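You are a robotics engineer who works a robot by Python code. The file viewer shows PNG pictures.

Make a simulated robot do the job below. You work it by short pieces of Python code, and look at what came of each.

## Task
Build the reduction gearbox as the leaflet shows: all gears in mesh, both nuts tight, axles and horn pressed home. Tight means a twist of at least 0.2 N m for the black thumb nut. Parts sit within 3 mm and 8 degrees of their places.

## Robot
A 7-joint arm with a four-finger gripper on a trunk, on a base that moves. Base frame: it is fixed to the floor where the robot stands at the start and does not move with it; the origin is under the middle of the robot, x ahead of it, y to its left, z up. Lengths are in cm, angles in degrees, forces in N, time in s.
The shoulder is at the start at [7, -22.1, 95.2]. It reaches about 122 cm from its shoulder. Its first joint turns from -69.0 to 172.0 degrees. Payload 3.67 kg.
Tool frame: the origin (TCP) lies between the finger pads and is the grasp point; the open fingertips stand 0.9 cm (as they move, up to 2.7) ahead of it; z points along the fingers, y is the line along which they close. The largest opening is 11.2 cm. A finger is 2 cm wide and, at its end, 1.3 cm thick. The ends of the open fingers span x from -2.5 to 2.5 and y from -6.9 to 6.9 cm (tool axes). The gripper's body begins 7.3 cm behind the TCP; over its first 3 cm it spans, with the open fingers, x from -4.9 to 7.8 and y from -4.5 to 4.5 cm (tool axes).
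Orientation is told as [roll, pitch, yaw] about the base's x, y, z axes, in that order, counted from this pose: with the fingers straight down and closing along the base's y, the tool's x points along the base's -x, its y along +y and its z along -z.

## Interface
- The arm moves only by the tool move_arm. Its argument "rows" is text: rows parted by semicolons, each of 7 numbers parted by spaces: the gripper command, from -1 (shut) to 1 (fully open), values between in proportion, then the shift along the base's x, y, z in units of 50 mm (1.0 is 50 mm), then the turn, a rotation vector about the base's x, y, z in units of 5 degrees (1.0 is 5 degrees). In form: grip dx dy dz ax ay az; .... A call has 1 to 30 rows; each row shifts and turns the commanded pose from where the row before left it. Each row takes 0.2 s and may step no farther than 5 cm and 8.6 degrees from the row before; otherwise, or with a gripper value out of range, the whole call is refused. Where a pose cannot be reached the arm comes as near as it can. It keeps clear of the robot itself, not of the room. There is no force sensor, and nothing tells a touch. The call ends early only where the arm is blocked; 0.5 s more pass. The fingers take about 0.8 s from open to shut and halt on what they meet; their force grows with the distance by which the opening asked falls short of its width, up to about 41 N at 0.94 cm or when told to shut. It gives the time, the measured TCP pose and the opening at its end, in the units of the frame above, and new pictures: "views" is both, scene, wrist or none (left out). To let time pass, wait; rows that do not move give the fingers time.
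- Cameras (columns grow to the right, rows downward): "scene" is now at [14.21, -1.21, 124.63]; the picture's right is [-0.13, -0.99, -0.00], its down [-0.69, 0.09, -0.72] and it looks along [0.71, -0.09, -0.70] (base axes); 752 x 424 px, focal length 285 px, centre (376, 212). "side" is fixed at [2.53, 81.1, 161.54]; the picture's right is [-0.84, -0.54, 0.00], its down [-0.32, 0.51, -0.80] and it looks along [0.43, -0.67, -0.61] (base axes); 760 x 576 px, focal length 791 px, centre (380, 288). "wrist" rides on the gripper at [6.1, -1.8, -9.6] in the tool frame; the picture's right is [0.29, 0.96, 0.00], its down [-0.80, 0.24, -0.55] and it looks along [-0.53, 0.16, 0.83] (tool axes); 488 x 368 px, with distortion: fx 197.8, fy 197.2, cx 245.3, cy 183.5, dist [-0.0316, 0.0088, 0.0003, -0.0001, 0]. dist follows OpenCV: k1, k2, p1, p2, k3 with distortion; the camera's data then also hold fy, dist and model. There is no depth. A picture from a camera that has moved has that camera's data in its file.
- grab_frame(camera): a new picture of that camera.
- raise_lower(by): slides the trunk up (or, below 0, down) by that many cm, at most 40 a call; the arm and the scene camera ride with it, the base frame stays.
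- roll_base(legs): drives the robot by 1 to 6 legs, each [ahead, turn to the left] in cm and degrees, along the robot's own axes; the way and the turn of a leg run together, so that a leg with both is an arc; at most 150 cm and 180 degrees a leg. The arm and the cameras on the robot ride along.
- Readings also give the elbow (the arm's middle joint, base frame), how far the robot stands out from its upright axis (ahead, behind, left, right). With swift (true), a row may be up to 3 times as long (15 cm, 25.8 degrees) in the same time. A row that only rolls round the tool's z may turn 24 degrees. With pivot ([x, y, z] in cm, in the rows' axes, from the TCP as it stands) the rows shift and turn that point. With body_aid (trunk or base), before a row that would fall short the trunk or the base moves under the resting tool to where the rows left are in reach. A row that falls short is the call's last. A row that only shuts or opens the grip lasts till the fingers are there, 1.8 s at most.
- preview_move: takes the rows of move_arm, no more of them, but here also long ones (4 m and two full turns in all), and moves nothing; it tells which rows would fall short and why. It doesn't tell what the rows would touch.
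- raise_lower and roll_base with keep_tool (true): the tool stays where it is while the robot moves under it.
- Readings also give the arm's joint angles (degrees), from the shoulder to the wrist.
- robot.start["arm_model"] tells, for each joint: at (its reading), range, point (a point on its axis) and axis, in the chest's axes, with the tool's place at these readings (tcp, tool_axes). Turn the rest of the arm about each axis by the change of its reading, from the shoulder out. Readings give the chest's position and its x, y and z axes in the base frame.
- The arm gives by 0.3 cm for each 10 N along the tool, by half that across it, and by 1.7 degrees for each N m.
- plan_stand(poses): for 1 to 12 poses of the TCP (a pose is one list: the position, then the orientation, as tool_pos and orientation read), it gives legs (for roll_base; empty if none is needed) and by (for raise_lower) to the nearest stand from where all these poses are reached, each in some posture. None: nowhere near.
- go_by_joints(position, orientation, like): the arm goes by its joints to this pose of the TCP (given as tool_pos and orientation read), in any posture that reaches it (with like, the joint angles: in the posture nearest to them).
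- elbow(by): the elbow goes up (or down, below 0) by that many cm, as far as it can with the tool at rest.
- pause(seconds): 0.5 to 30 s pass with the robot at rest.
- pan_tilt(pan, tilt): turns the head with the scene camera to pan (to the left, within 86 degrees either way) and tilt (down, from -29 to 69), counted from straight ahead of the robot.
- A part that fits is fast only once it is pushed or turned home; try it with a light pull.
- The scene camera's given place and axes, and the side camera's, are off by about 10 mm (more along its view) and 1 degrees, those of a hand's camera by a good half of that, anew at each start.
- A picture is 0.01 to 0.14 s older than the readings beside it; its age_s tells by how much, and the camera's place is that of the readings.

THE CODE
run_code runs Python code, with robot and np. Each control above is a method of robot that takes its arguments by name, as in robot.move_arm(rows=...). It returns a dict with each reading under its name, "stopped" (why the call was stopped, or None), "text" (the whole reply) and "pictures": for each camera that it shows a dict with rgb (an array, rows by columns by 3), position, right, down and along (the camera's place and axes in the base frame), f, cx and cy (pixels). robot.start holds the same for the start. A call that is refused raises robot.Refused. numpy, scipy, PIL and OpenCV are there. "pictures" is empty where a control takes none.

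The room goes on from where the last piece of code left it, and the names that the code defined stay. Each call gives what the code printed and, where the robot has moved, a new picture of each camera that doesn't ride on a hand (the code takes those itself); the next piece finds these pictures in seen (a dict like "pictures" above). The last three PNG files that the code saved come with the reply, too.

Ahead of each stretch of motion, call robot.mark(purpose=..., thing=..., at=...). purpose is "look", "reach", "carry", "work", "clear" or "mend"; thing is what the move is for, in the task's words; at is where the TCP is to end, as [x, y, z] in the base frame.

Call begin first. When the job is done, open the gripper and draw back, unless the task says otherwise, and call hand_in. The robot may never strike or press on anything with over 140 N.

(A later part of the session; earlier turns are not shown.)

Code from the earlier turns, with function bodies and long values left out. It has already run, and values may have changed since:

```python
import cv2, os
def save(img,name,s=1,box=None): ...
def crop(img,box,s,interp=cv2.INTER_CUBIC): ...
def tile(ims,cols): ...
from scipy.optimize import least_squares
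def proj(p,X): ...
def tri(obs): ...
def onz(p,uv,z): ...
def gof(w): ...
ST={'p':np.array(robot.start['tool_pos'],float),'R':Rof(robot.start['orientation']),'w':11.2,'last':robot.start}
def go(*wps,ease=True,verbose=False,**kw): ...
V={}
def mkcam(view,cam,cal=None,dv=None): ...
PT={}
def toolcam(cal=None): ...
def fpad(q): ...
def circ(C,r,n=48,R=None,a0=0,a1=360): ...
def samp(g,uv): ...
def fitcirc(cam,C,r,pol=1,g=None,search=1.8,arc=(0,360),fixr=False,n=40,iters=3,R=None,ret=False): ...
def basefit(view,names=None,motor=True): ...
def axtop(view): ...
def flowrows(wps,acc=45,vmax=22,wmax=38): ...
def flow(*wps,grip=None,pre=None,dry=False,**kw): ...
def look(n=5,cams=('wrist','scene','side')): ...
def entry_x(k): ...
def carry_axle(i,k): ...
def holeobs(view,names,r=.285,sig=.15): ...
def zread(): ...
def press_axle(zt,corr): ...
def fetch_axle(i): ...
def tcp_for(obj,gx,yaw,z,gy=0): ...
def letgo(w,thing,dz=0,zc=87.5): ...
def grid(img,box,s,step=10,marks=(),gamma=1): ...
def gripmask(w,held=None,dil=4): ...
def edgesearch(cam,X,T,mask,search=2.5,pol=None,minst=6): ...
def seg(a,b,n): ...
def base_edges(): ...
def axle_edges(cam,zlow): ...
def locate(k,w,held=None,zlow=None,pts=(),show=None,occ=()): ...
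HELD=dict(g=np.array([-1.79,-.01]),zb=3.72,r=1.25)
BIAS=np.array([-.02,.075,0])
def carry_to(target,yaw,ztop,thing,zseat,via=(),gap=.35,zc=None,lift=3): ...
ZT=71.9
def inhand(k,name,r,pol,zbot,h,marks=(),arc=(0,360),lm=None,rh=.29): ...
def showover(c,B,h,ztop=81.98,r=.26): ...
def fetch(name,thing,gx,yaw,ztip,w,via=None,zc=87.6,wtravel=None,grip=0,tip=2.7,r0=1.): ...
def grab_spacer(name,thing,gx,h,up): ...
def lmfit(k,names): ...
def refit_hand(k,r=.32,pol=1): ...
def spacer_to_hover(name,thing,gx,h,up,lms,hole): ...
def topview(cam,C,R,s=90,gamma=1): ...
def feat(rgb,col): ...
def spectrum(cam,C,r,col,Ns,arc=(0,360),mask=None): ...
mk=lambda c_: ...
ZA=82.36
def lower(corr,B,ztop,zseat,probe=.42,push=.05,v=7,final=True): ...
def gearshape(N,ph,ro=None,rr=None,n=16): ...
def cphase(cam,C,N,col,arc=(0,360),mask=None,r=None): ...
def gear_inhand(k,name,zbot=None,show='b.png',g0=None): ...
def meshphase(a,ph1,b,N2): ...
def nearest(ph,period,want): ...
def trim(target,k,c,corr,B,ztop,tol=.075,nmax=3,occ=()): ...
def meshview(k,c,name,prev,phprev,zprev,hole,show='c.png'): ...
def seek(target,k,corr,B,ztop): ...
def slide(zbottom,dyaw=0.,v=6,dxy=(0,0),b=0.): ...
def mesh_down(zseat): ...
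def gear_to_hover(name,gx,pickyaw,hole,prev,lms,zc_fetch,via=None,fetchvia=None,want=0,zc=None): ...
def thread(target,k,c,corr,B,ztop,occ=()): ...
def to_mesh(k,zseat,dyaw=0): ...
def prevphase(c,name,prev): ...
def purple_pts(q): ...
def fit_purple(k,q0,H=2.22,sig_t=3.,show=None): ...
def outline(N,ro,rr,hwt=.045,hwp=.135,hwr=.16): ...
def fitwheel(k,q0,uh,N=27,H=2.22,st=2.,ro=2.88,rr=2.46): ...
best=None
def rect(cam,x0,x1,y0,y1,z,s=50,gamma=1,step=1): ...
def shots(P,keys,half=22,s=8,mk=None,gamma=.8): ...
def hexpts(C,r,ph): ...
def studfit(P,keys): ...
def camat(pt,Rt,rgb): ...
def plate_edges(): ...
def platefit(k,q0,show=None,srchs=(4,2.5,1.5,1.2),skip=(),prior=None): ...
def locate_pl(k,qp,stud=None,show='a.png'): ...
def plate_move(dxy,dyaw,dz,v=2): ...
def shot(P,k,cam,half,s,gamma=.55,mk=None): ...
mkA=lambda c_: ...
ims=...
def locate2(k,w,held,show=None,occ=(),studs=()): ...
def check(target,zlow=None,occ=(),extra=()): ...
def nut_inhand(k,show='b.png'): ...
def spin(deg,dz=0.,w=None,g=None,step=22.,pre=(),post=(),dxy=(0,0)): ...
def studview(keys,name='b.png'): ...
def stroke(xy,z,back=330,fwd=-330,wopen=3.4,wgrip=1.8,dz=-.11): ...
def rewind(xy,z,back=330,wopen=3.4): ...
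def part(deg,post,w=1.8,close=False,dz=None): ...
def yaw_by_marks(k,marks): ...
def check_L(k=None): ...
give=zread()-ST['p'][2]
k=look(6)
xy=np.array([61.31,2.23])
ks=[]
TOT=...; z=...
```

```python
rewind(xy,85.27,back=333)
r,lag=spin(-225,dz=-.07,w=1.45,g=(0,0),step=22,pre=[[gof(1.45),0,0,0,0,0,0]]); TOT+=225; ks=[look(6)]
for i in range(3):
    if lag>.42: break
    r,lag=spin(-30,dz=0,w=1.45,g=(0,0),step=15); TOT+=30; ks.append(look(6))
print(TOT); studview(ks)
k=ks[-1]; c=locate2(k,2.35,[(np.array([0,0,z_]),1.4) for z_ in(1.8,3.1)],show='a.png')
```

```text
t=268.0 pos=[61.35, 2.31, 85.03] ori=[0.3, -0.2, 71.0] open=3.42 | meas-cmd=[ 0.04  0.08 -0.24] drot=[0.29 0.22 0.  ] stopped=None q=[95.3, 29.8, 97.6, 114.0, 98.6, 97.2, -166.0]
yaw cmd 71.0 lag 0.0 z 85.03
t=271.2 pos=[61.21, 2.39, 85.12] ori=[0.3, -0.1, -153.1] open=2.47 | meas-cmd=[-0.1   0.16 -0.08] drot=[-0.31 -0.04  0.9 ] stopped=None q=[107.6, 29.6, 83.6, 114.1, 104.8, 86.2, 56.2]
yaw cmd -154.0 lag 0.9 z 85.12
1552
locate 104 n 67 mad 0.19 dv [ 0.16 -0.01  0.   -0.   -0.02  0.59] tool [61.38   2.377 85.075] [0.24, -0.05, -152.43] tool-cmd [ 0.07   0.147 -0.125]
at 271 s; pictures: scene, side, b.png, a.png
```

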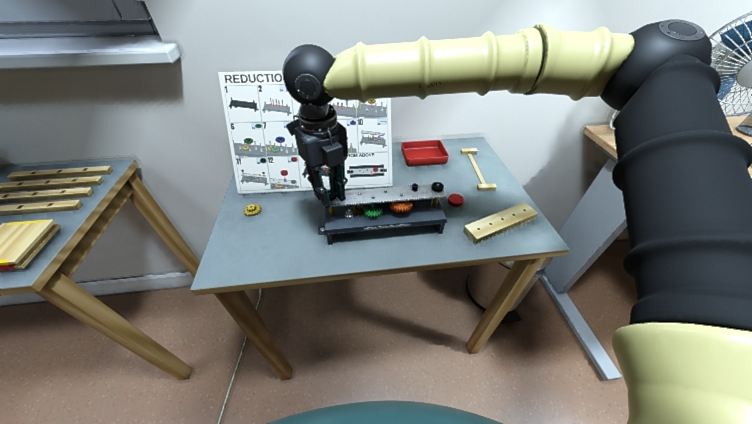

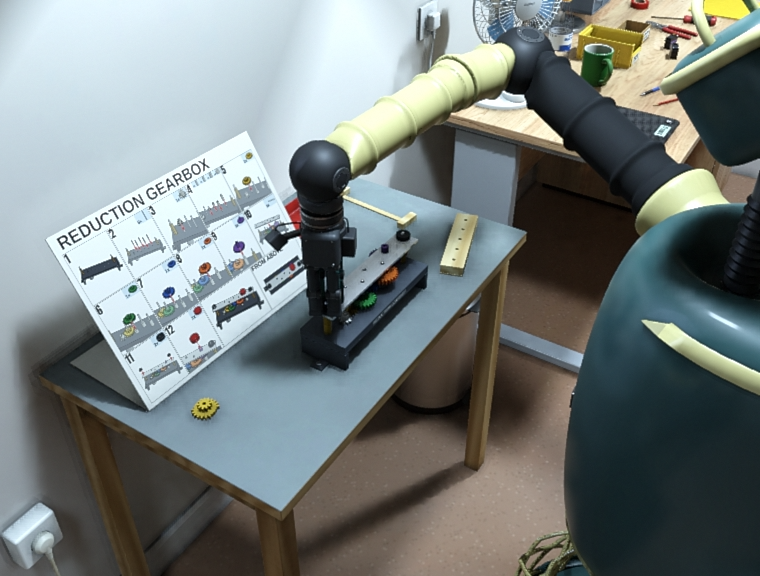

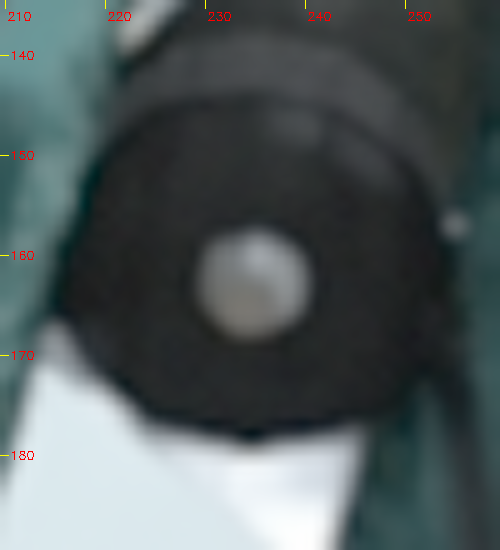

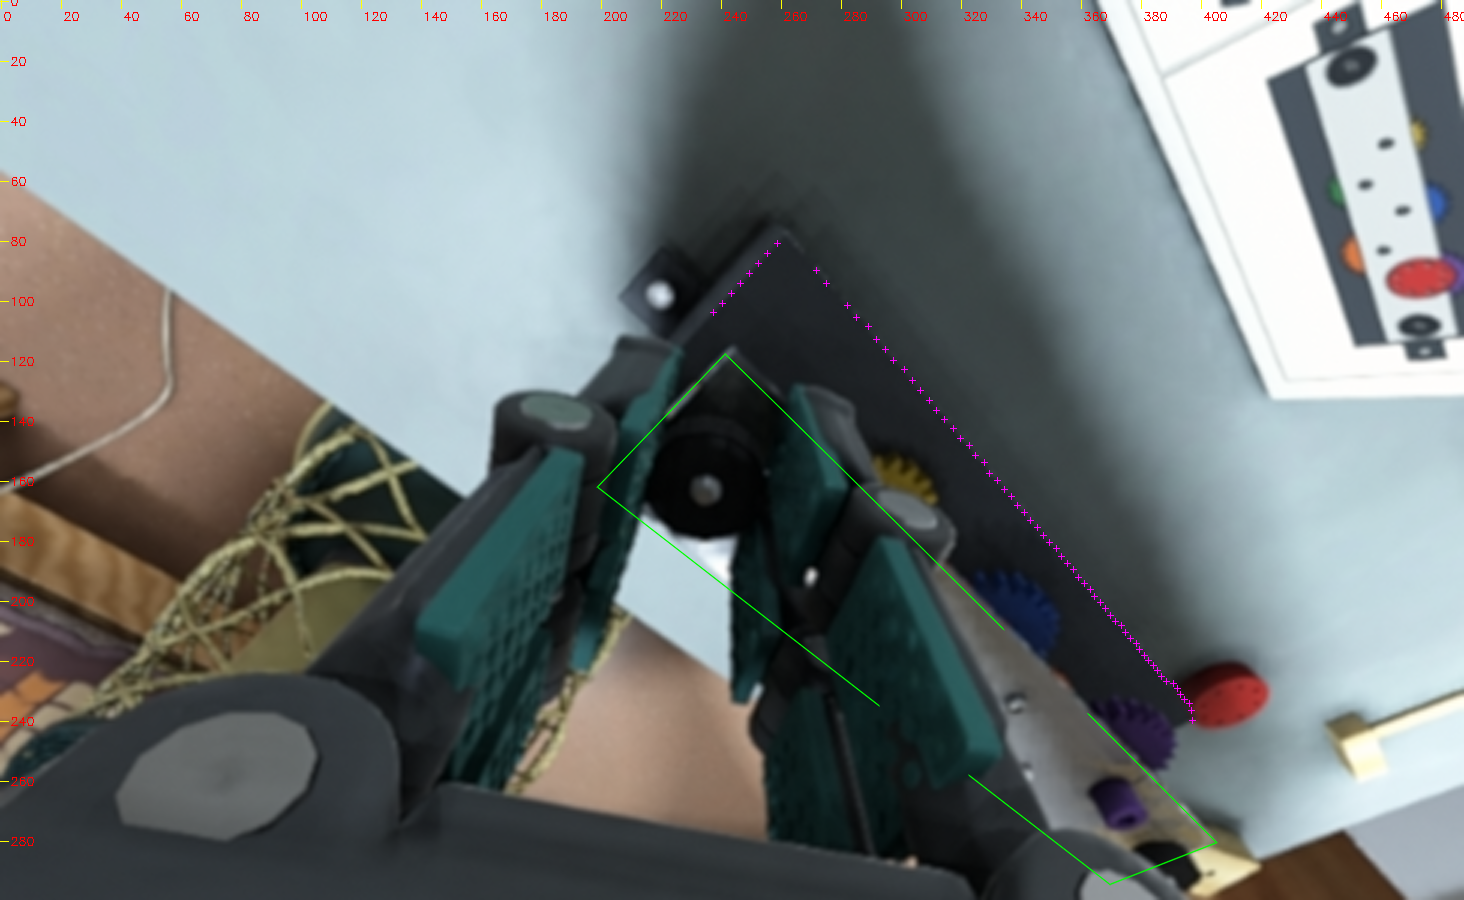

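```python
def horn_holes(k_,C0):
    c_=mkcam(k_,'wrist'); rgb=c_['rgb']; red=(rgb[...,0]>1.7*rgb[...,1])&(rgb[...,0]>50)
    q=proj(c_,circ(C0,2.3)); m=np.zeros(red.shape,np.uint8); cv2.fillConvexPoly(m,cv2.convexHull(np.round(q).astype(np.int32)),1)
    g=rgb[...,0].astype(np.float32); d=cv2.medianBlur(np.clip(g,0,255).astype(np.uint8),9).astype(np.float32)-g
    inner=cv2.erode(cv2.morphologyEx((red&(m>0)).astype(np.uint8),cv2.MORPH_CLOSE,np.ones((7,7),np.uint8)),np.ones((5,5),np.uint8))
    d*=inner; n,lab,st,cen=cv2.connectedComponentsWithStats((d>.35*d.max()).astype(np.uint8)); out=[]
    for i in range(1,n):
        ys,xs=np.where(lab==i); w=d[ys,xs]; out.append([(xs*w).sum()/w.sum(),(ys*w).sum()/w.sum()])
    return c_,np.array(out)
C0=np.array([69,-28.5,73.6]); O=[]
for k_ in('68','69','70','77','79','81','93','94','62','41','3'):
    c_,uv=horn_holes(k_,C0)
    if len(uv)>=6: O.append((k_,c_,uv)); print(k_,len(uv),np.round(np.mean([onz(c_,u,73.6) for u in uv],0),2))
def f(q):
    t=np.radians(q[4]+45*np.arange(8)); P=np.stack([q[0]+q[3]*np.cos(t),q[1]+q[3]*np.sin(t),q[2]+0*t],1); r=[]
    for k_,c_,uv in O:
        U=proj(c_,P); D=uv[:,None]-U[None]; j=np.linalg.norm(D,axis=2).argmin(1); r.append(D[np.arange(len(uv)),j].ravel())
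    return np.concatenate(r)
best=min((least_squares(f,[*np.mean([onz(O[0][1],u,73.6) for u in O[0][2]],0),1.5,ph],loss='soft_l1',f_scale=.5) for ph in(0,15,30)),key=lambda s:s.cost)
print(np.round(best.x,2),np.median(abs(best.fun))); HC=best.x[:3]
ims=[]
for k_ in('3','62','71','104','70','93'):
    ims.append(shot(HC-[0,0,.6],k_,'wrist',40 if k_ in('71','93','70') else 24,6 if k_ in('71','93','70') else 10,gamma=.7,mk=lambda c_:[proj(c_,circ(HC,2.0)),proj(c_,circ(HC-[0,0,1.],2.0))]))
for cam_ in('side','scene'): ims.append(shot(HC-[0,0,.6],'0',cam_,15,16,gamma=.7,mk=lambda c_:[proj(c_,circ(HC,2.0)),proj(c_,circ(HC-[0,0,1.],2.0))]))
save(tile(ims,4),'a.png')
```

```text
Traceback (most recent call last):
  File "code116", line 19, in <module>
    best=min((least_squares(f,[*np.mean([onz(O[0][1],u,73.6) for u in O[0][2]],0),1.5,ph],loss='soft_l1',f_scale=.5) for ph in(0,15,30)),key=lambda s:s.cost)
  File "code116", line 19, in <genexpr>
    best=min((least_squares(f,[*np.mean([onz(O[0][1],u,73.6) for u in O[0][2]],0),1.5,ph],loss='soft_l1',f_scale=.5) for ph in(0,15,30)),key=lambda s:s.cost)
                                                                      ~^^^
IndexError: list index out of range
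at 271 s; pictures: none, as the robot has not moved
```

```python
for k_,u in(('68',(125,110)),('77',(154,65)),('93',(337,67)),('70',(119,127))):
    print(k_,np.round(onz(mkcam(k_,'wrist'),np.array(u,float),73.6),2))
X,e=tri([(mkcam(k_,'wrist'),np.array(u,float)) for k_,u in(('68',(124,110)),('77',(154,66)),('93',(337,67)),('70',(117,127)))]); print(X,e)
C0=X; O=[]
for k_ in('68','69','70','77','79','81','93','94','62','41','3'):
    c_,uv=horn_holes(k_,C0); print(k_,len(uv))
    if 5<=len(uv)<=8: O.append((k_,c_,uv))
best=min((least_squares(f,[*C0,1.5,ph],loss='soft_l1',f_scale=.5) for ph in(0,15,30)),key=lambda s:s.cost)
print(np.round(best.x,2),np.median(abs(best.fun))); HC=best.x[:3]
ims=[]
for k_ in('3','62','71','104','70','93'):
    ims.append(shot(HC-[0,0,.6],k_,'wrist',40 if k_ in('71','93','70') else 24,6 if k_ in('71','93','70') else 10,gamma=.7,mk=lambda c_:[proj(c_,circ(HC,2.0)),proj(c_,circ(HC-[0,0,1.],2.0))]))
for cam_ in('side','scene'): ims.append(shot(HC-[0,0,.6],'0',cam_,15,16,gamma=.7,mk=lambda c_:[proj(c_,circ(HC,2.0)),proj(c_,circ(HC-[0,0,1.],2.0))]))
save(tile(ims,4),'a.png')
```

```text
68 [ 66.87 -29.11  73.6 ]
77 [ 66.93 -29.48  73.6 ]
93 [ 67.38 -29.27  73.6 ]
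70 [ 66.86 -28.98  73.6 ]
[ 67.28688222 -29.59314827  72.8051117 ] [array([0.4, 0.7]), array([-0.5, -0.9]), array([-0.3,  1.2]), array([0.7, 0.4])]
68 8
69 8
70 8
77 8
79 8
81 8
93 6
94 7
62 8
41 8
3 8
[ 67.23 -29.47  73.27   1.38  48.61] 0.14633679089108398
at 271 s; pictures: a.png
```

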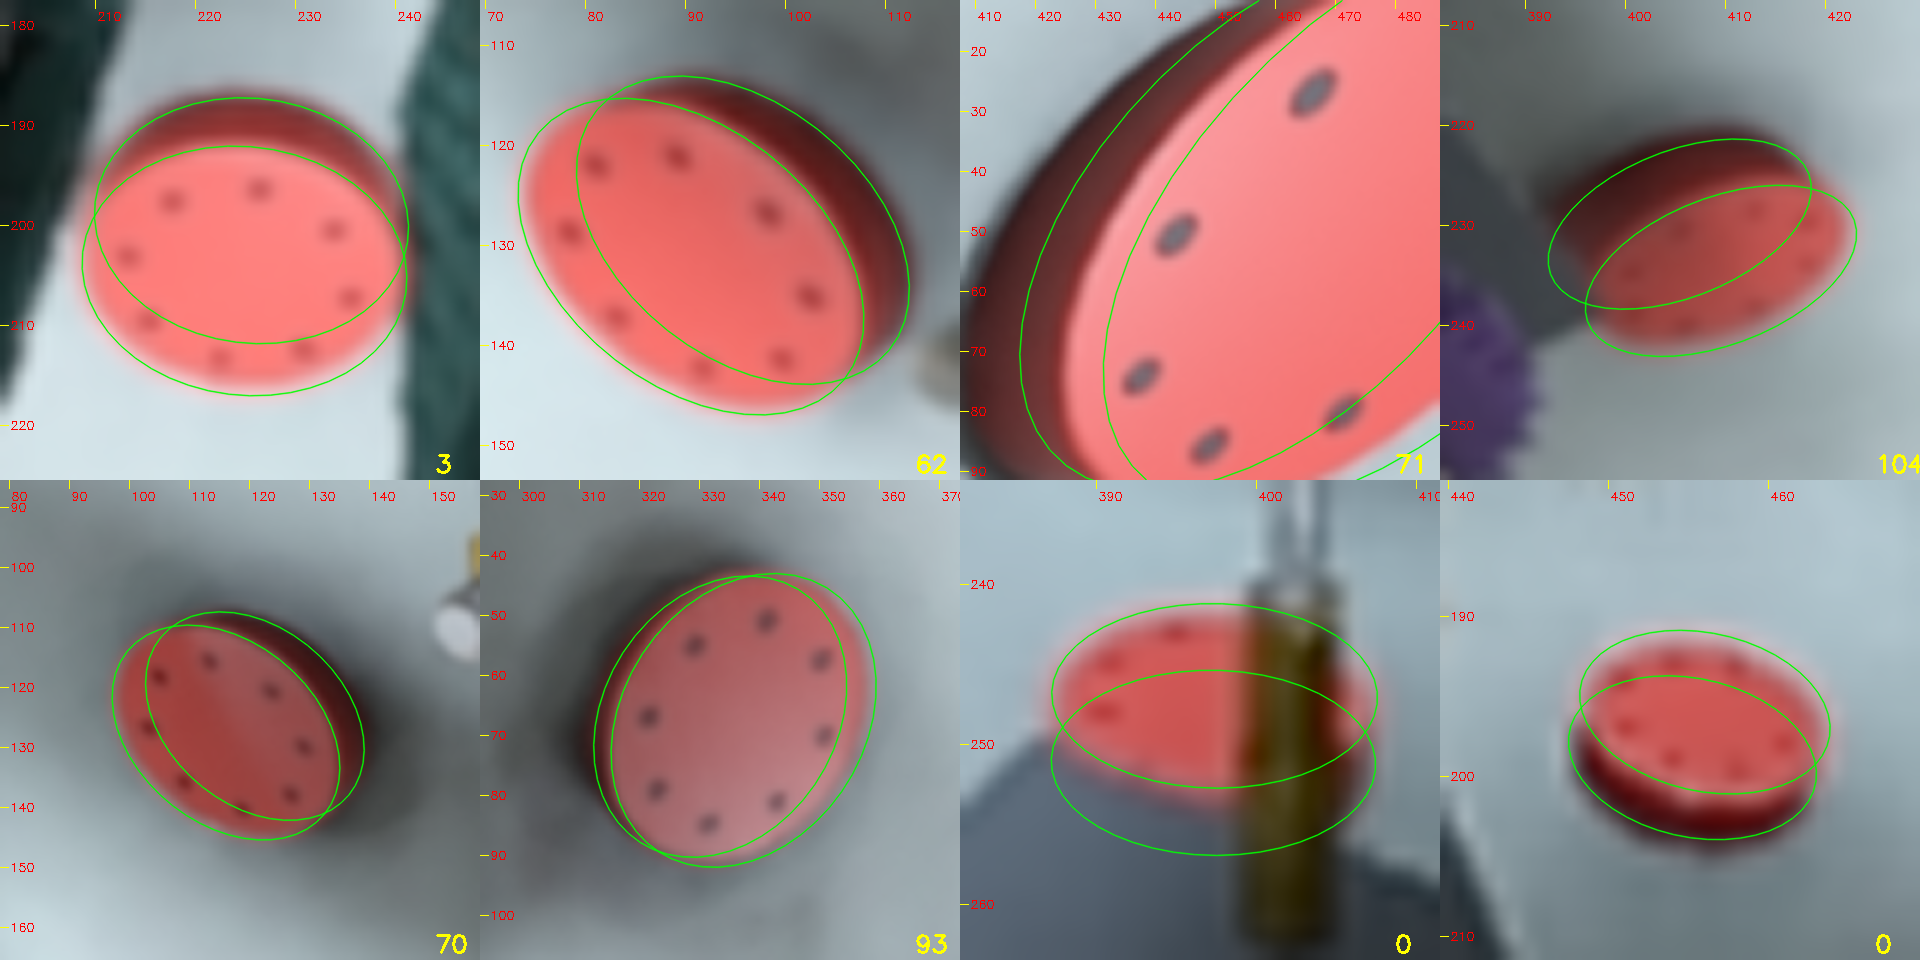

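```python
PT['horn']=np.array([67.25,-29.5,73.2])
letgo(3.6,'black thumb nut')
print(ST['last']['orientation'],ST['last']['tool_pos'],ST['p'])
p=ST['p'].copy(); g=np.array([67.25,-29.5,72.35+2.65])-BIAS+[0,0,.05]
robot.mark(purpose='reach',thing='horn',at=list(g))
wps=[dict(p=[p[0],p[1],87.8],v=12,r=1.),dict(p=[66.5,-18,87.6],yaw=-150,w=5.,r=6),dict(p=[g[0],g[1],86.],yaw=-145,w=5.5,r=3.5),dict(p=g+[0,0,2.2],r=1,v=14),dict(p=g,w=5.2,v=7)]
flow(*wps,grip=0,wmax=42)
k=look(8); print(k)
save(crop(V[k]['wrist']['rgb'],(0,0,488,368),3),'a.png')
```

```text
[0.2, -0.1, -154.1] [61.26, 2.45, 85.07] [61.31  2.23 85.2 ]
t=276.1 pos=[67.32, -29.42, 74.85] ori=[-0.1, -0.2, -145.1] open=3.85 | meas-cmd=[ 0.05  0.15 -0.2 ] drot=[-0.03  0.22 -0.1 ] stopped=None q=[101.0, 60.1, 78.2, 113.8, 94.2, 85.8, 18.1]
105
at 276 s; pictures: scene, side, a.png
```

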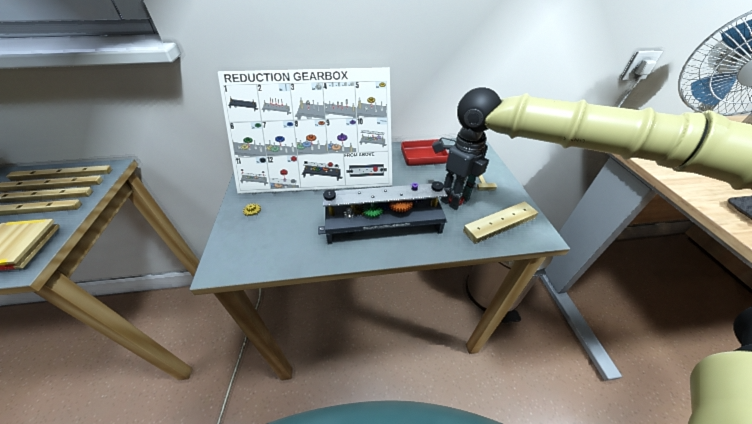

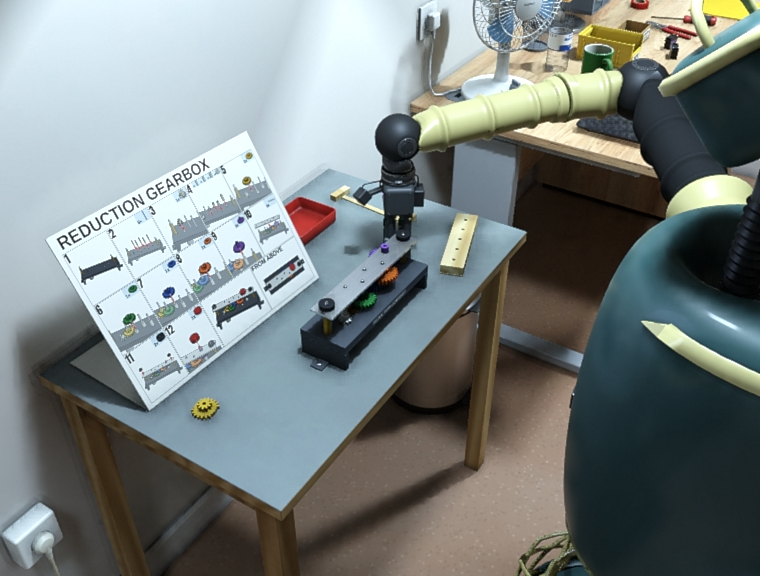

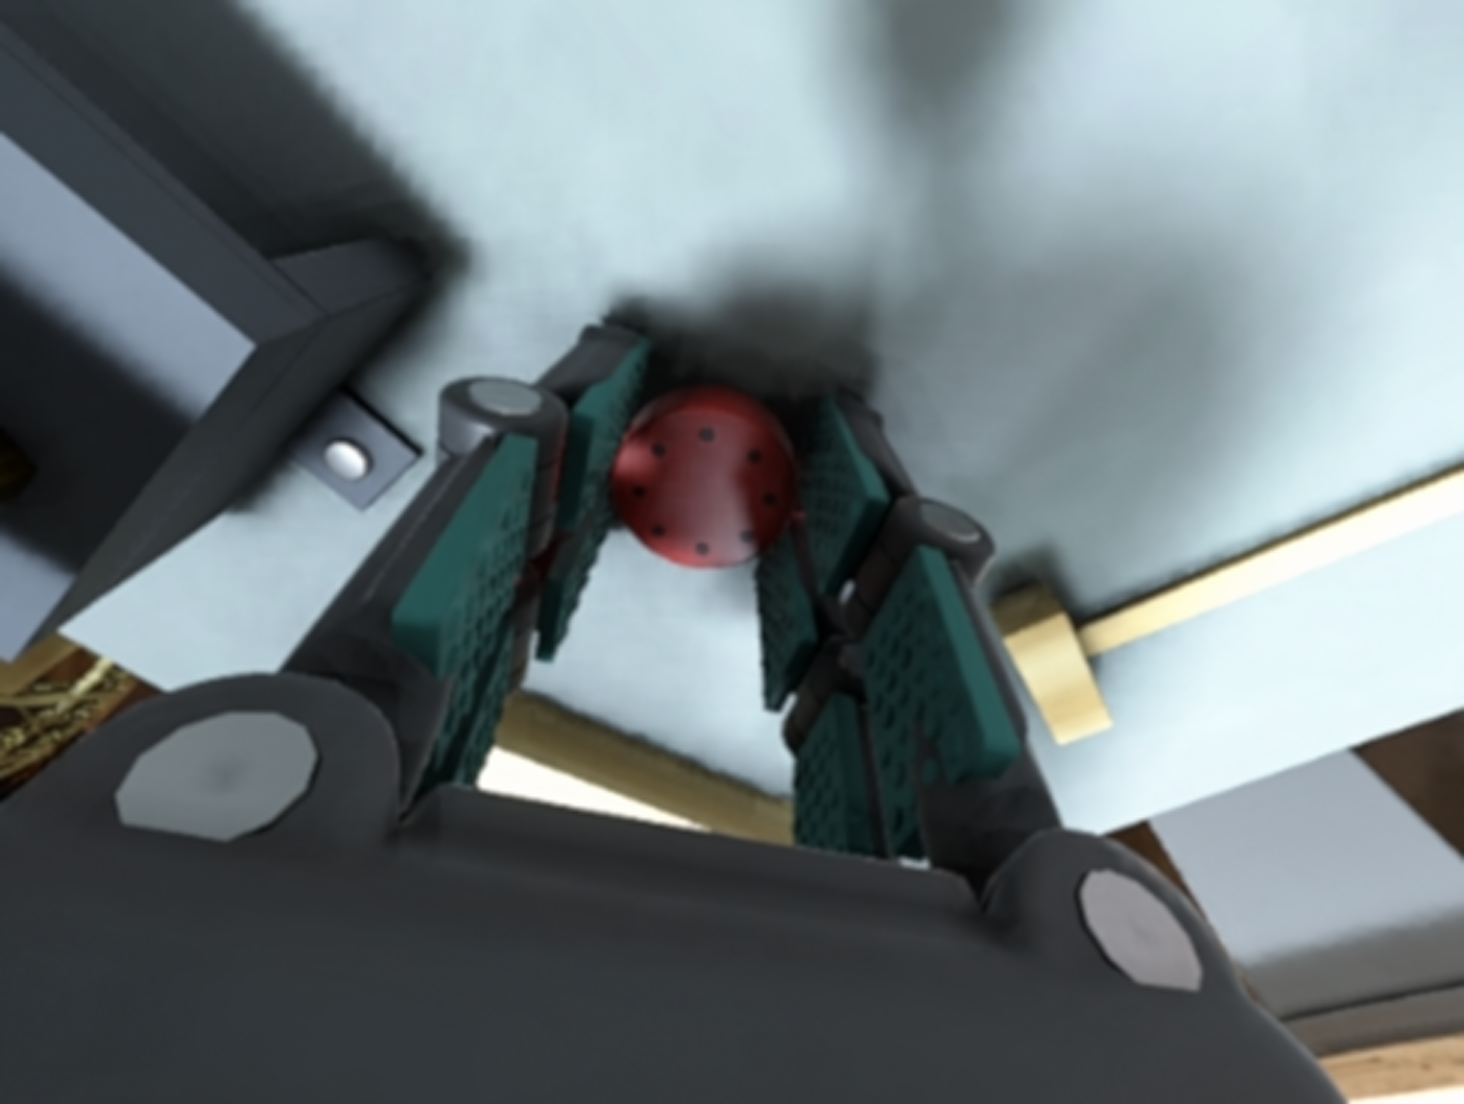

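```python
def horn_inhand(k,q0=(0,0,1.65,0),show='b.png',rb=1.39):
    cam=dict(toolcam()); cam['rgb']=V[k]['wrist']['rgb']; g=np.log(cam['rgb'][...,0]+10).astype(np.float32)
    d=cv2.GaussianBlur(g,(0,0),3.)-cv2.GaussianBlur(g,(0,0),.9)
    def P(q): t=np.radians(q[3]+45*np.arange(8)); return np.stack([q[0]+rb*np.cos(t),q[1]+rb*np.sin(t),q[2]+0*t],1)
    ph=max(np.arange(0,45,1.5),key=lambda a:np.median(samp(d,proj(cam,P([*q0[:3],a]))))); q=np.array([*q0[:3],ph])
    for it in range(2):
        uv=[]
        for u in proj(cam,P(q)):
            ss=np.arange(-2,2.01,.1); G=np.stack(np.meshgrid(ss,ss),-1).reshape(-1,2)+u; v=samp(d,G); w=np.clip(v-.6*v.max(),0,None); uv.append((G*w[:,None]).sum(0)/(w.sum()+1e-9))
        uv=np.array(uv); s=least_squares(lambda q:np.r_[((proj(cam,P(q))-uv)/.2).ravel(),(q[2]-q0[2])/.15],q,loss='soft_l1'); q=s.x
    c0=proj(cam,q[:3])[0]; print('horn',np.round(q,3),'mad',round(np.median(abs(s.fun[:-1]))*.2,2),'centre px',np.round(c0,2))
    if show: save(grid(cam['rgb'],(195,120,275,200),10,gamma=.7,marks=list(uv)+[proj(cam,circ(q[:3],2.)),proj(cam,circ(q[:3]+[0,0,1.3],2.))]),show)
    return q
pt,Rt=mkcam(k,'wrist')['tool']; print(pt)
qh=horn_inhand(k,(0,0,pt[2]-73.22,0),show='c.png')
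HELD.update(g=qh[:2].copy(),zb=pt[2]-ZT,h=1.3,r=2.)
ZS=83.22; yaw=-95
p=ST['p'].copy(); tgt=tcp_for(PT['h5'],HELD['g'][0],yaw,ZS+.55+HELD['zb'],HELD['g'][1])-BIAS
robot.mark(purpose='carry',thing='horn',at=[tgt[0],tgt[1],82.3+HELD['zb']])
flow(dict(p=p+[0,0,3],v=10,r=1.5),dict(p=[66.8,-28,88.3],r=3.5,yaw=-125),dict(p=[tgt[0],tgt[1],88.4],yaw=yaw,r=1.1),dict(p=tgt,v=7),wmax=42)
k,c,corr,B=check(PT['h5']); qh2=horn_inhand(k,qh)
```

```text
[ 67.37692643 -29.40981912  74.93067926]
horn [-1.1300e-01  2.0000e-03  1.7190e+00  3.1896e+01] mad 0.16 centre px [234.38 164.55]
t=278.3 pos=[62.16, -16.04, 86.47] ori=[0.0, 0.1, -95.1] open=3.85 | meas-cmd=[ 0.06  0.19 -0.33] drot=[ 0.1  -0.01 -0.1 ] stopped=None q=[106.9, 49.9, 85.5, 119.3, 103.5, 92.0, -15.7]
locate 106 n 23 mad 0.1 dv [ 0.06  0.    0.06  0.01 -0.02 -0.01] tool [ 62.239 -16.029  86.563] [0.02, 0.18, -95.08] tool-cmd [ 0.142  0.2   -0.237]
part bottom [ 62.233 -16.131  83.532] corr [-0.164 -0.134]
horn [-1.1300e-01 -1.0000e-03  1.6990e+00  3.1989e+01] mad 0.07 centre px [234.32 164.7 ]
at 278 s; pictures: scene, side, c.png, a.png, b.png
```

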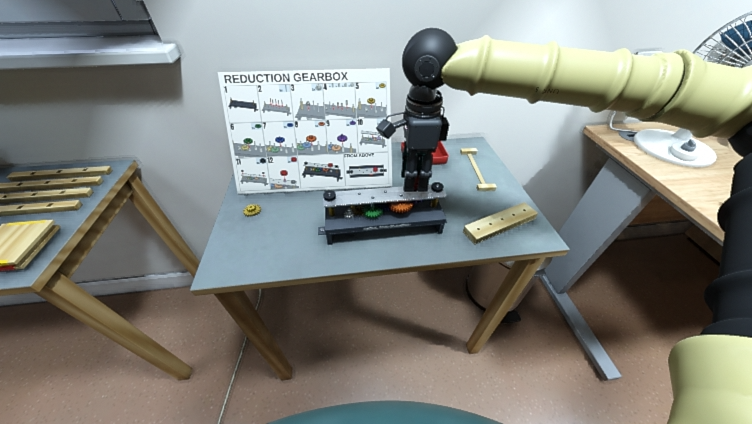

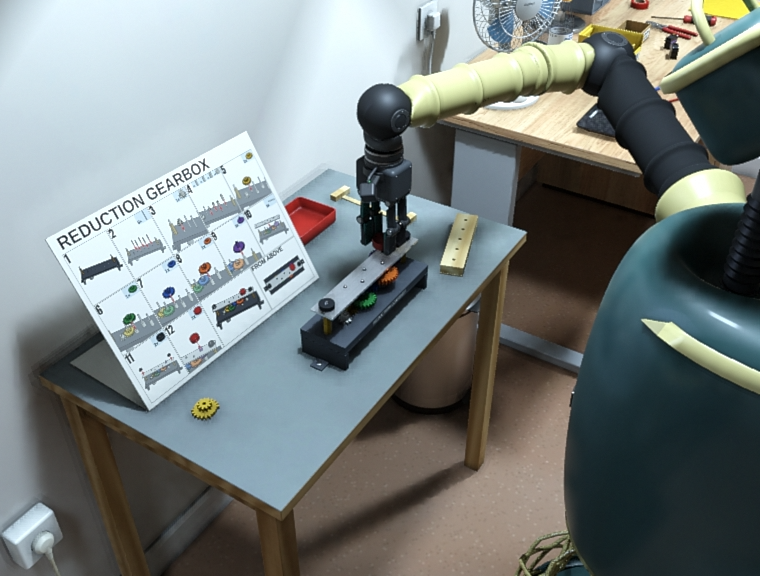

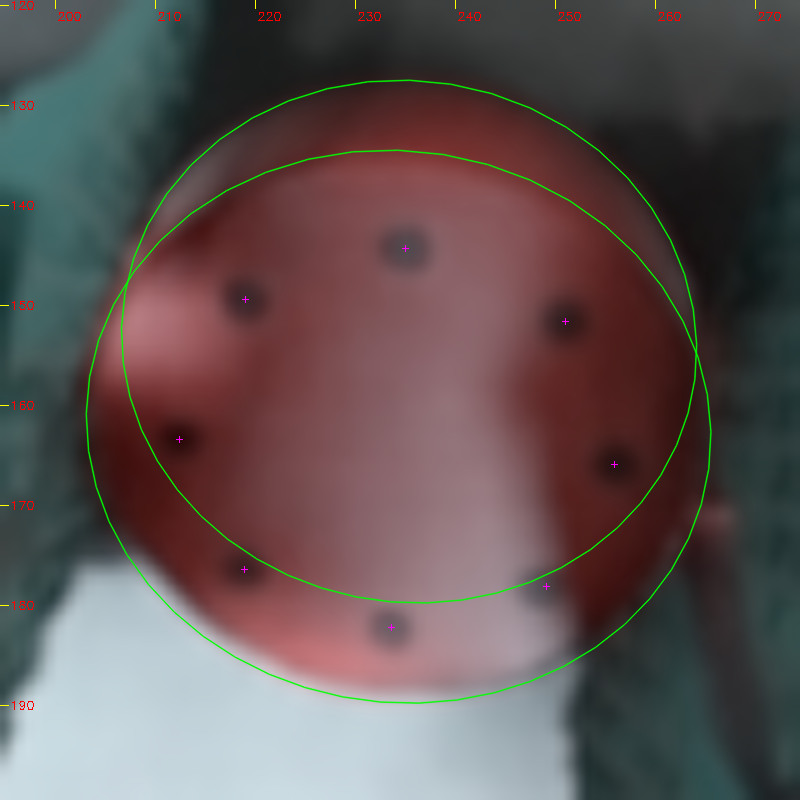

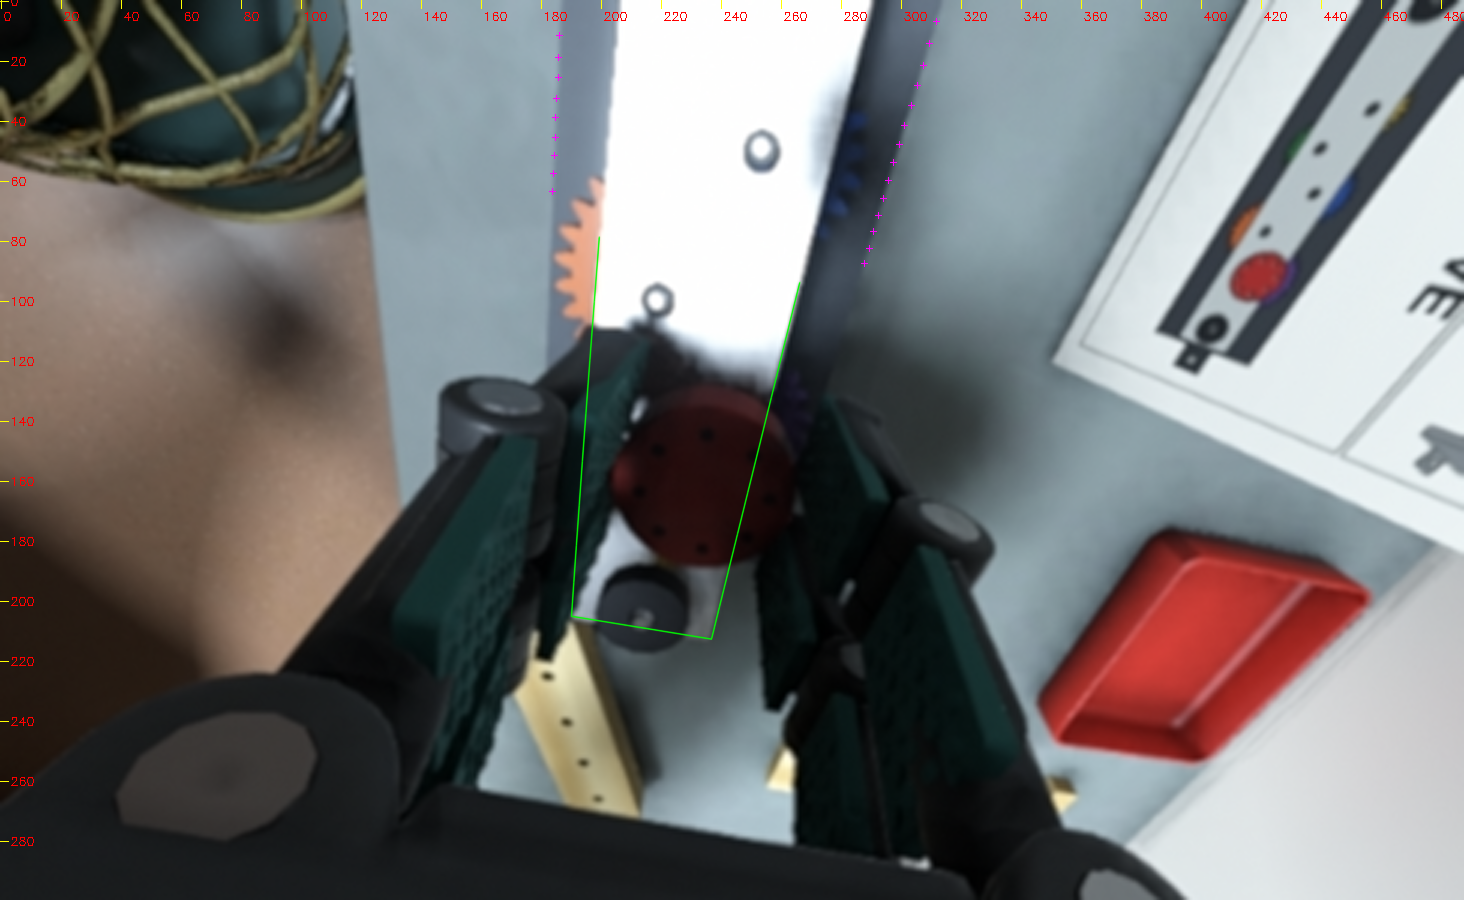

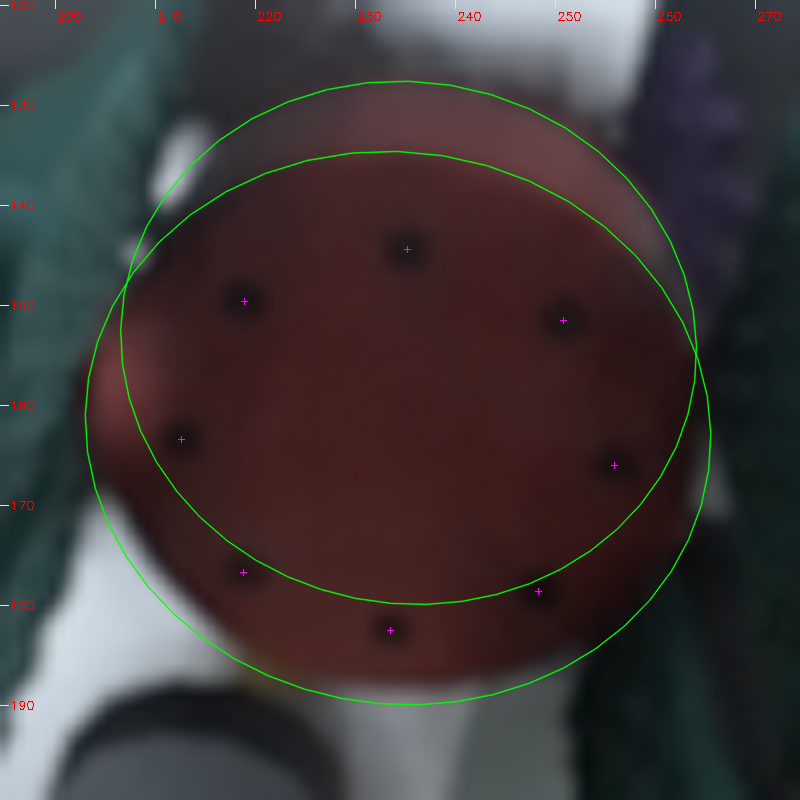

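```python
HELD.update(g=np.array([-.115,0.]),zb=3.0)
def check_H(k=None):
    k=k or look(6); g=HELD['g']; w=ST['last']['opening']
    held=[(np.array([g[0],g[1],z]),HELD['r']+.1) for z in (HELD['zb'],HELD['zb']-HELD['h'])]
    c=locate2(k,w,held); st=[]
    for n in('h3','h4'):
        A=np.array([*PT[n][:2],ZA]); C_,r_,sd_,nn=fitcirc(c,A,.21,pol=-1,ret=True,search=2.5); print('  ',n,np.round((C_-A)[:2],3),round(r_,2),round(sd_,2))
        if sd_<.4 and .14<r_<.27: st.append((A,proj(c,C_)[0]))
    c=locate2(k,w,held,studs=st); pt,Rt=c['tool']
    B=pt+Rt@np.array([g[0],g[1],HELD['zb']]); corr=PT['h5'][:2]-B[:2]
    print('part bottom',np.round(B,3),'corr',np.round(corr,3))
    return k,c,corr,B
k,c,corr,B=check_H(k)
for i in range(2):
    if np.linalg.norm(corr)<.06: break
    go(dict(p=ST['p']+[*(corr*.8),-max(0,min(.12,B[2]-ZS-.17))],v=2),ease=False)
    k,c,corr,B=check_H()
free=c['tool'][0][2]-ST['p'][2]
go(dict(p=ST['p']+[*(corr*.8),-(B[2]-ZS+.33)],v=1.5),ease=False)
k,c,corr,B=check_H(); print('give',c['tool'][0][2]-ST['p'][2]-free); qh2=horn_inhand(k,qh)
```

```text
locate 106 n 23 mad 0.1 dv [ 0.06  0.    0.06  0.01 -0.02 -0.01] tool [ 62.239 -16.029  86.563] [0.02, 0.18, -95.08] tool-cmd [ 0.142  0.2   -0.237]
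   h3 [-0.01  -0.052] 0.18 0.11
   h4 [-0.017 -0.019] 0.19 0.1
locate 106 n 23 mad 0.1 dv [0.07 0.04 0.07 0.02 0.01 0.01] tool [ 62.249 -15.991  86.57 ] [-0.01, 0.19, -95.06] tool-cmd [ 0.151  0.237 -0.231]
part bottom [ 62.239 -16.096  83.569] corr [-0.17 -0.17]
t=279.0 pos=[62.12, -16.15, 86.39] ori=[0.0, 0.1, -95.1] open=3.85 | meas-cmd=[ 0.16  0.21 -0.29] drot=[ 0.1  -0.01 -0.1 ] stopped=None q=[106.8, 50.1, 85.5, 119.6, 103.4, 91.9, -15.6]
locate 107 n 25 mad 0.12 dv [ 0.02  0.    0.02  0.01 -0.01 -0.02] tool [ 62.144 -16.19   86.462] [0.06, 0.14, -95.04] tool-cmd [ 0.183  0.174 -0.219]
   h3 [-0.005 -0.098] 0.17 0.13
   h4 [ 0.    -0.083] 0.19 0.06
locate 107 n 25 mad 0.1 dv [ 0.02  0.09  0.03  0.02 -0.   -0.01] tool [ 62.146 -16.102  86.465] [0.06, 0.15, -95.03] tool-cmd [ 0.184  0.262 -0.216]
part bottom [ 62.139 -16.209  83.465] corr [-0.07  -0.057]
t=279.4 pos=[62.0, -16.22, 86.32] ori=[0.1, 0.1, -95.1] open=3.85 | meas-cmd=[ 0.1   0.19 -0.29] drot=[ 0.09 -0.11 -0.1 ] stopped=None q=[106.9, 50.3, 85.5, 119.7, 103.4, 92.0, -15.6]
locate 108 n 26 mad 0.1 dv [ 0.04  0.    0.13  0.02 -0.02 -0.01] tool [ 62.051 -16.213  86.503] [0.16, 0.14, -95.08] tool-cmd [ 0.146  0.197 -0.102]
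   h3 [-0.026 -0.041] 0.18 0.07
   h4 [-0.018 -0.019] 0.19 0.1
locate 108 n 26 mad 0.1 dv [0.06 0.03 0.13 0.02 0.03 0.  ] tool [ 62.063 -16.183  86.508] [0.11, 0.14, -95.07] tool-cmd [ 0.158  0.227 -0.097]
part bottom [ 62.059 -16.291  83.508] corr [0.01  0.025]
t=280.3 pos=[61.88, -16.27, 86.11] ori=[0.4, 0.1, -95.1] open=3.85 | meas-cmd=[-0.03  0.12  0.12] drot=[ 0.06 -0.41 -0.1 ] stopped=None q=[105.9, 50.4, 86.2, 120.0, 102.6, 92.1, -15.4]
locate 109 n 28 mad 0.09 dv [ 0.02  0.    0.13  0.02 -0.01 -0.  ] tool [ 61.949 -16.247  86.273] [0.42, 0.21, -95.04] tool-cmd [0.036 0.143 0.285]
   h3 [-0.025 -0.064] 0.18 0.11
   h4 [-0.018 -0.048] 0.19 0.08
locate 109 n 27 mad 0.1 dv [0.03 0.05 0.13 0.03 0.03 0.  ] tool [ 61.96  -16.193  86.273] [0.38, 0.22, -95.04] tool-cmd [0.047 0.197 0.286]
part bottom [ 61.971 -16.298  83.273] corr [0.098 0.032]
give 0.38303201018705124
horn [-1.0900e-01 -1.0000e-03  1.6910e+00  3.1943e+01] mad 0.06 centre px [234.33 164.7 ]
at 280 s; pictures: scene, side, b.png
```

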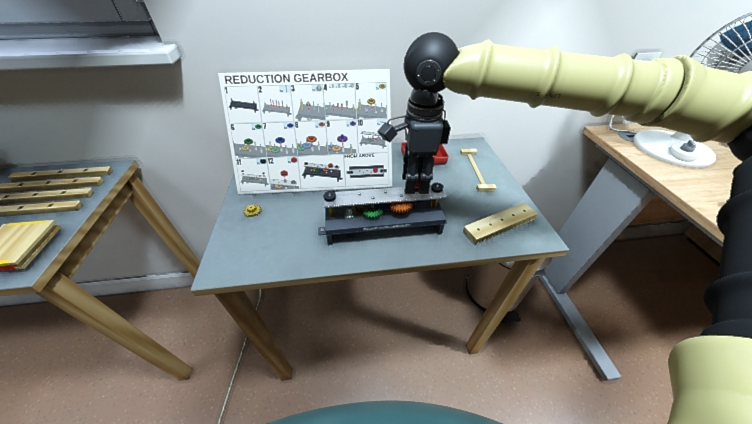

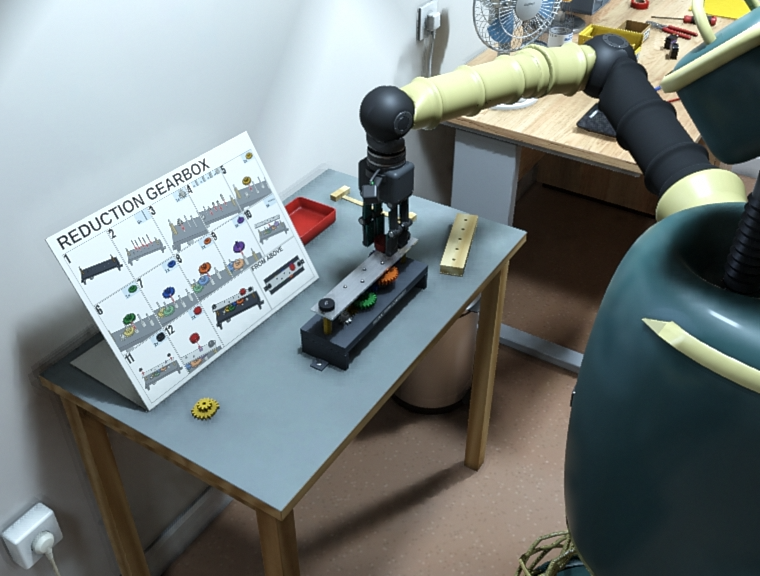

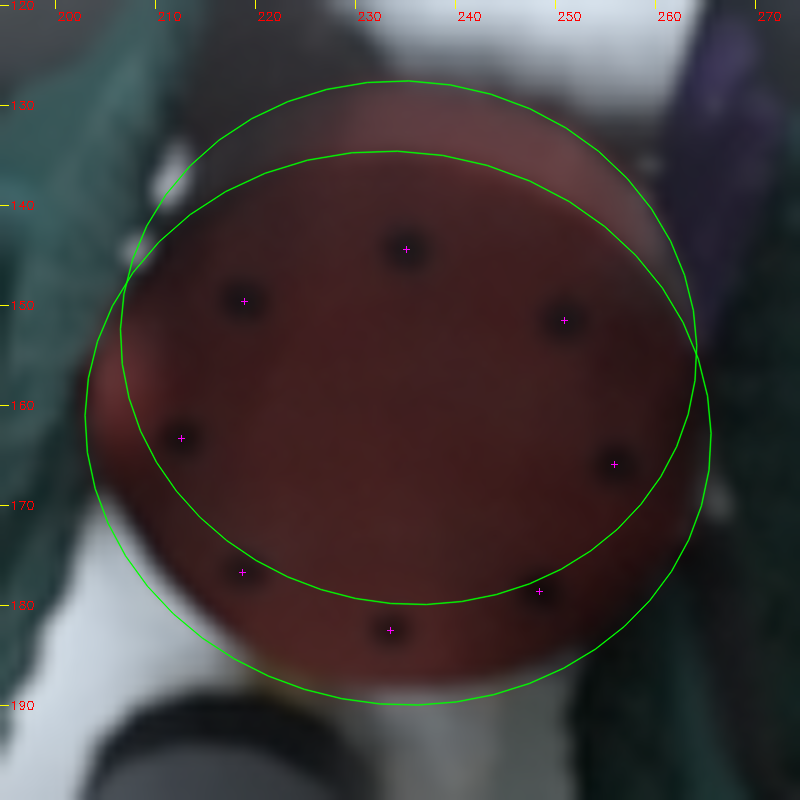

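```python
p=ST['p'].copy(); u=corr/np.linalg.norm(corr)
q=p+[*(corr*1.0),.3]
go(dict(p=p+[*(corr*.3),.3],v=3),dict(p=q,v=.4),dict(p=q+[0,0,-.33],v=1),ease=False)
k,c,corr,B=check_H(); print('give',c['tool'][0][2]-ST['p'][2]-free); qh2=horn_inhand(k,qh,show=None)
```

```text
t=281.3 pos=[62.05, -16.24, 86.02] ori=[0.2, 0.1, -95.1] open=3.85 | meas-cmd=[0.04 0.12 0.06] drot=[ 0.08 -0.21 -0.1 ] stopped=None q=[105.9, 50.4, 86.1, 119.8, 102.7, 92.0, -15.6]
locate 110 n 25 mad 0.1 dv [ 0.02  0.    0.11  0.02 -0.   -0.01] tool [ 62.087 -16.251  86.257] [0.28, 0.19, -95.05] tool-cmd [0.076 0.107 0.299]
   h3 [-0.013 -0.076] 0.17 0.1
   h4 [-0.01  -0.059] 0.19 0.09
locate 110 n 25 mad 0.03 dv [ 0.02  0.07  0.12  0.03  0.02 -0.  ] tool [ 62.094 -16.185  86.26 ] [0.26, 0.19, -95.04] tool-cmd [0.083 0.173 0.302]
part bottom [ 62.099 -16.29   83.26 ] corr [-0.03   0.025]
give 0.39983111336570687
horn [-1.050e-01 -2.000e-03  1.685e+00  3.200e+01] mad 0.05 centre px [234.33 164.69]
at 281 s; pictures: scene, side
```

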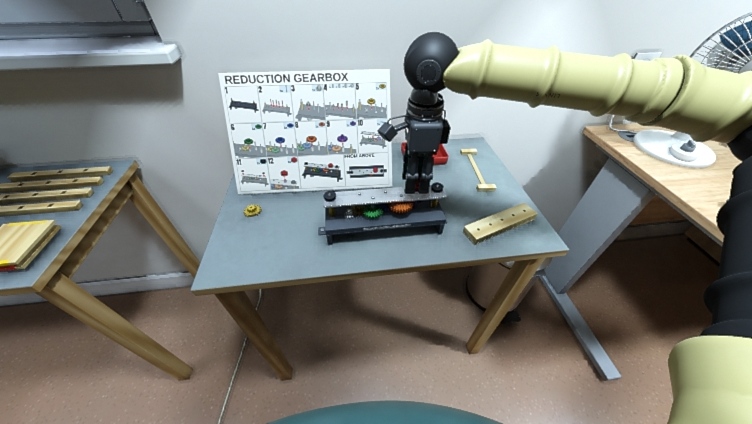

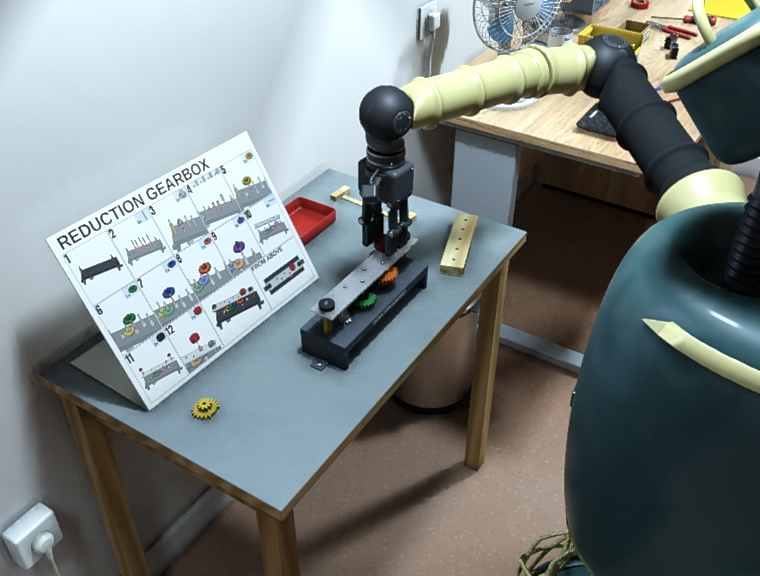

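```python
robot.mark(purpose='work',thing='horn',at=[62.08,-16.2,85.3])
go(dict(p=ST['p']+[-.01,0,-.4],v=1.5),ease=False)
k,c,corr,B=check_H(); print('give',c['tool'][0][2]-ST['p'][2]-free); qh2=horn_inhand(k,qh,show=None)
save(tile([crop(V[k]['side']['rgb'],(355,215,425,285),10),crop(V[k]['scene']['rgb'],(385,155,455,225),10)],2),'b.png')
```

```text
t=282.0 pos=[62.03, -16.2, 86.0] ori=[0.6, 0.3, -95.1] open=3.85 | meas-cmd=[0.03 0.16 0.44] drot=[ 0.25 -0.62 -0.1 ] stopped=None q=[105.9, 50.4, 86.1, 119.9, 102.5, 91.8, -15.5]
locate 111 n 26 mad 0.09 dv [ 0.02 -0.    0.12  0.02 -0.01 -0.  ] tool [ 62.047 -16.233  86.223] [0.63, 0.35, -95.06] tool-cmd [0.047 0.124 0.665]
   h3 [-0.024 -0.109] 0.17 0.07
   h4 [-0.029 -0.083] 0.18 0.06
locate 111 n 26 mad 0.1 dv [0.04 0.09 0.12 0.03 0.04 0.01] tool [ 62.062 -16.139  86.229] [0.58, 0.35, -95.05] tool-cmd [0.061 0.219 0.671]
part bottom [ 62.084 -16.238  83.229] corr [-0.015 -0.028]
give 0.7688477623094059
horn [-1.090e-01 -3.000e-03  1.685e+00  3.204e+01] mad 0.05 centre px [234.3  164.74]
at 282 s; pictures: scene, side, b.png
```

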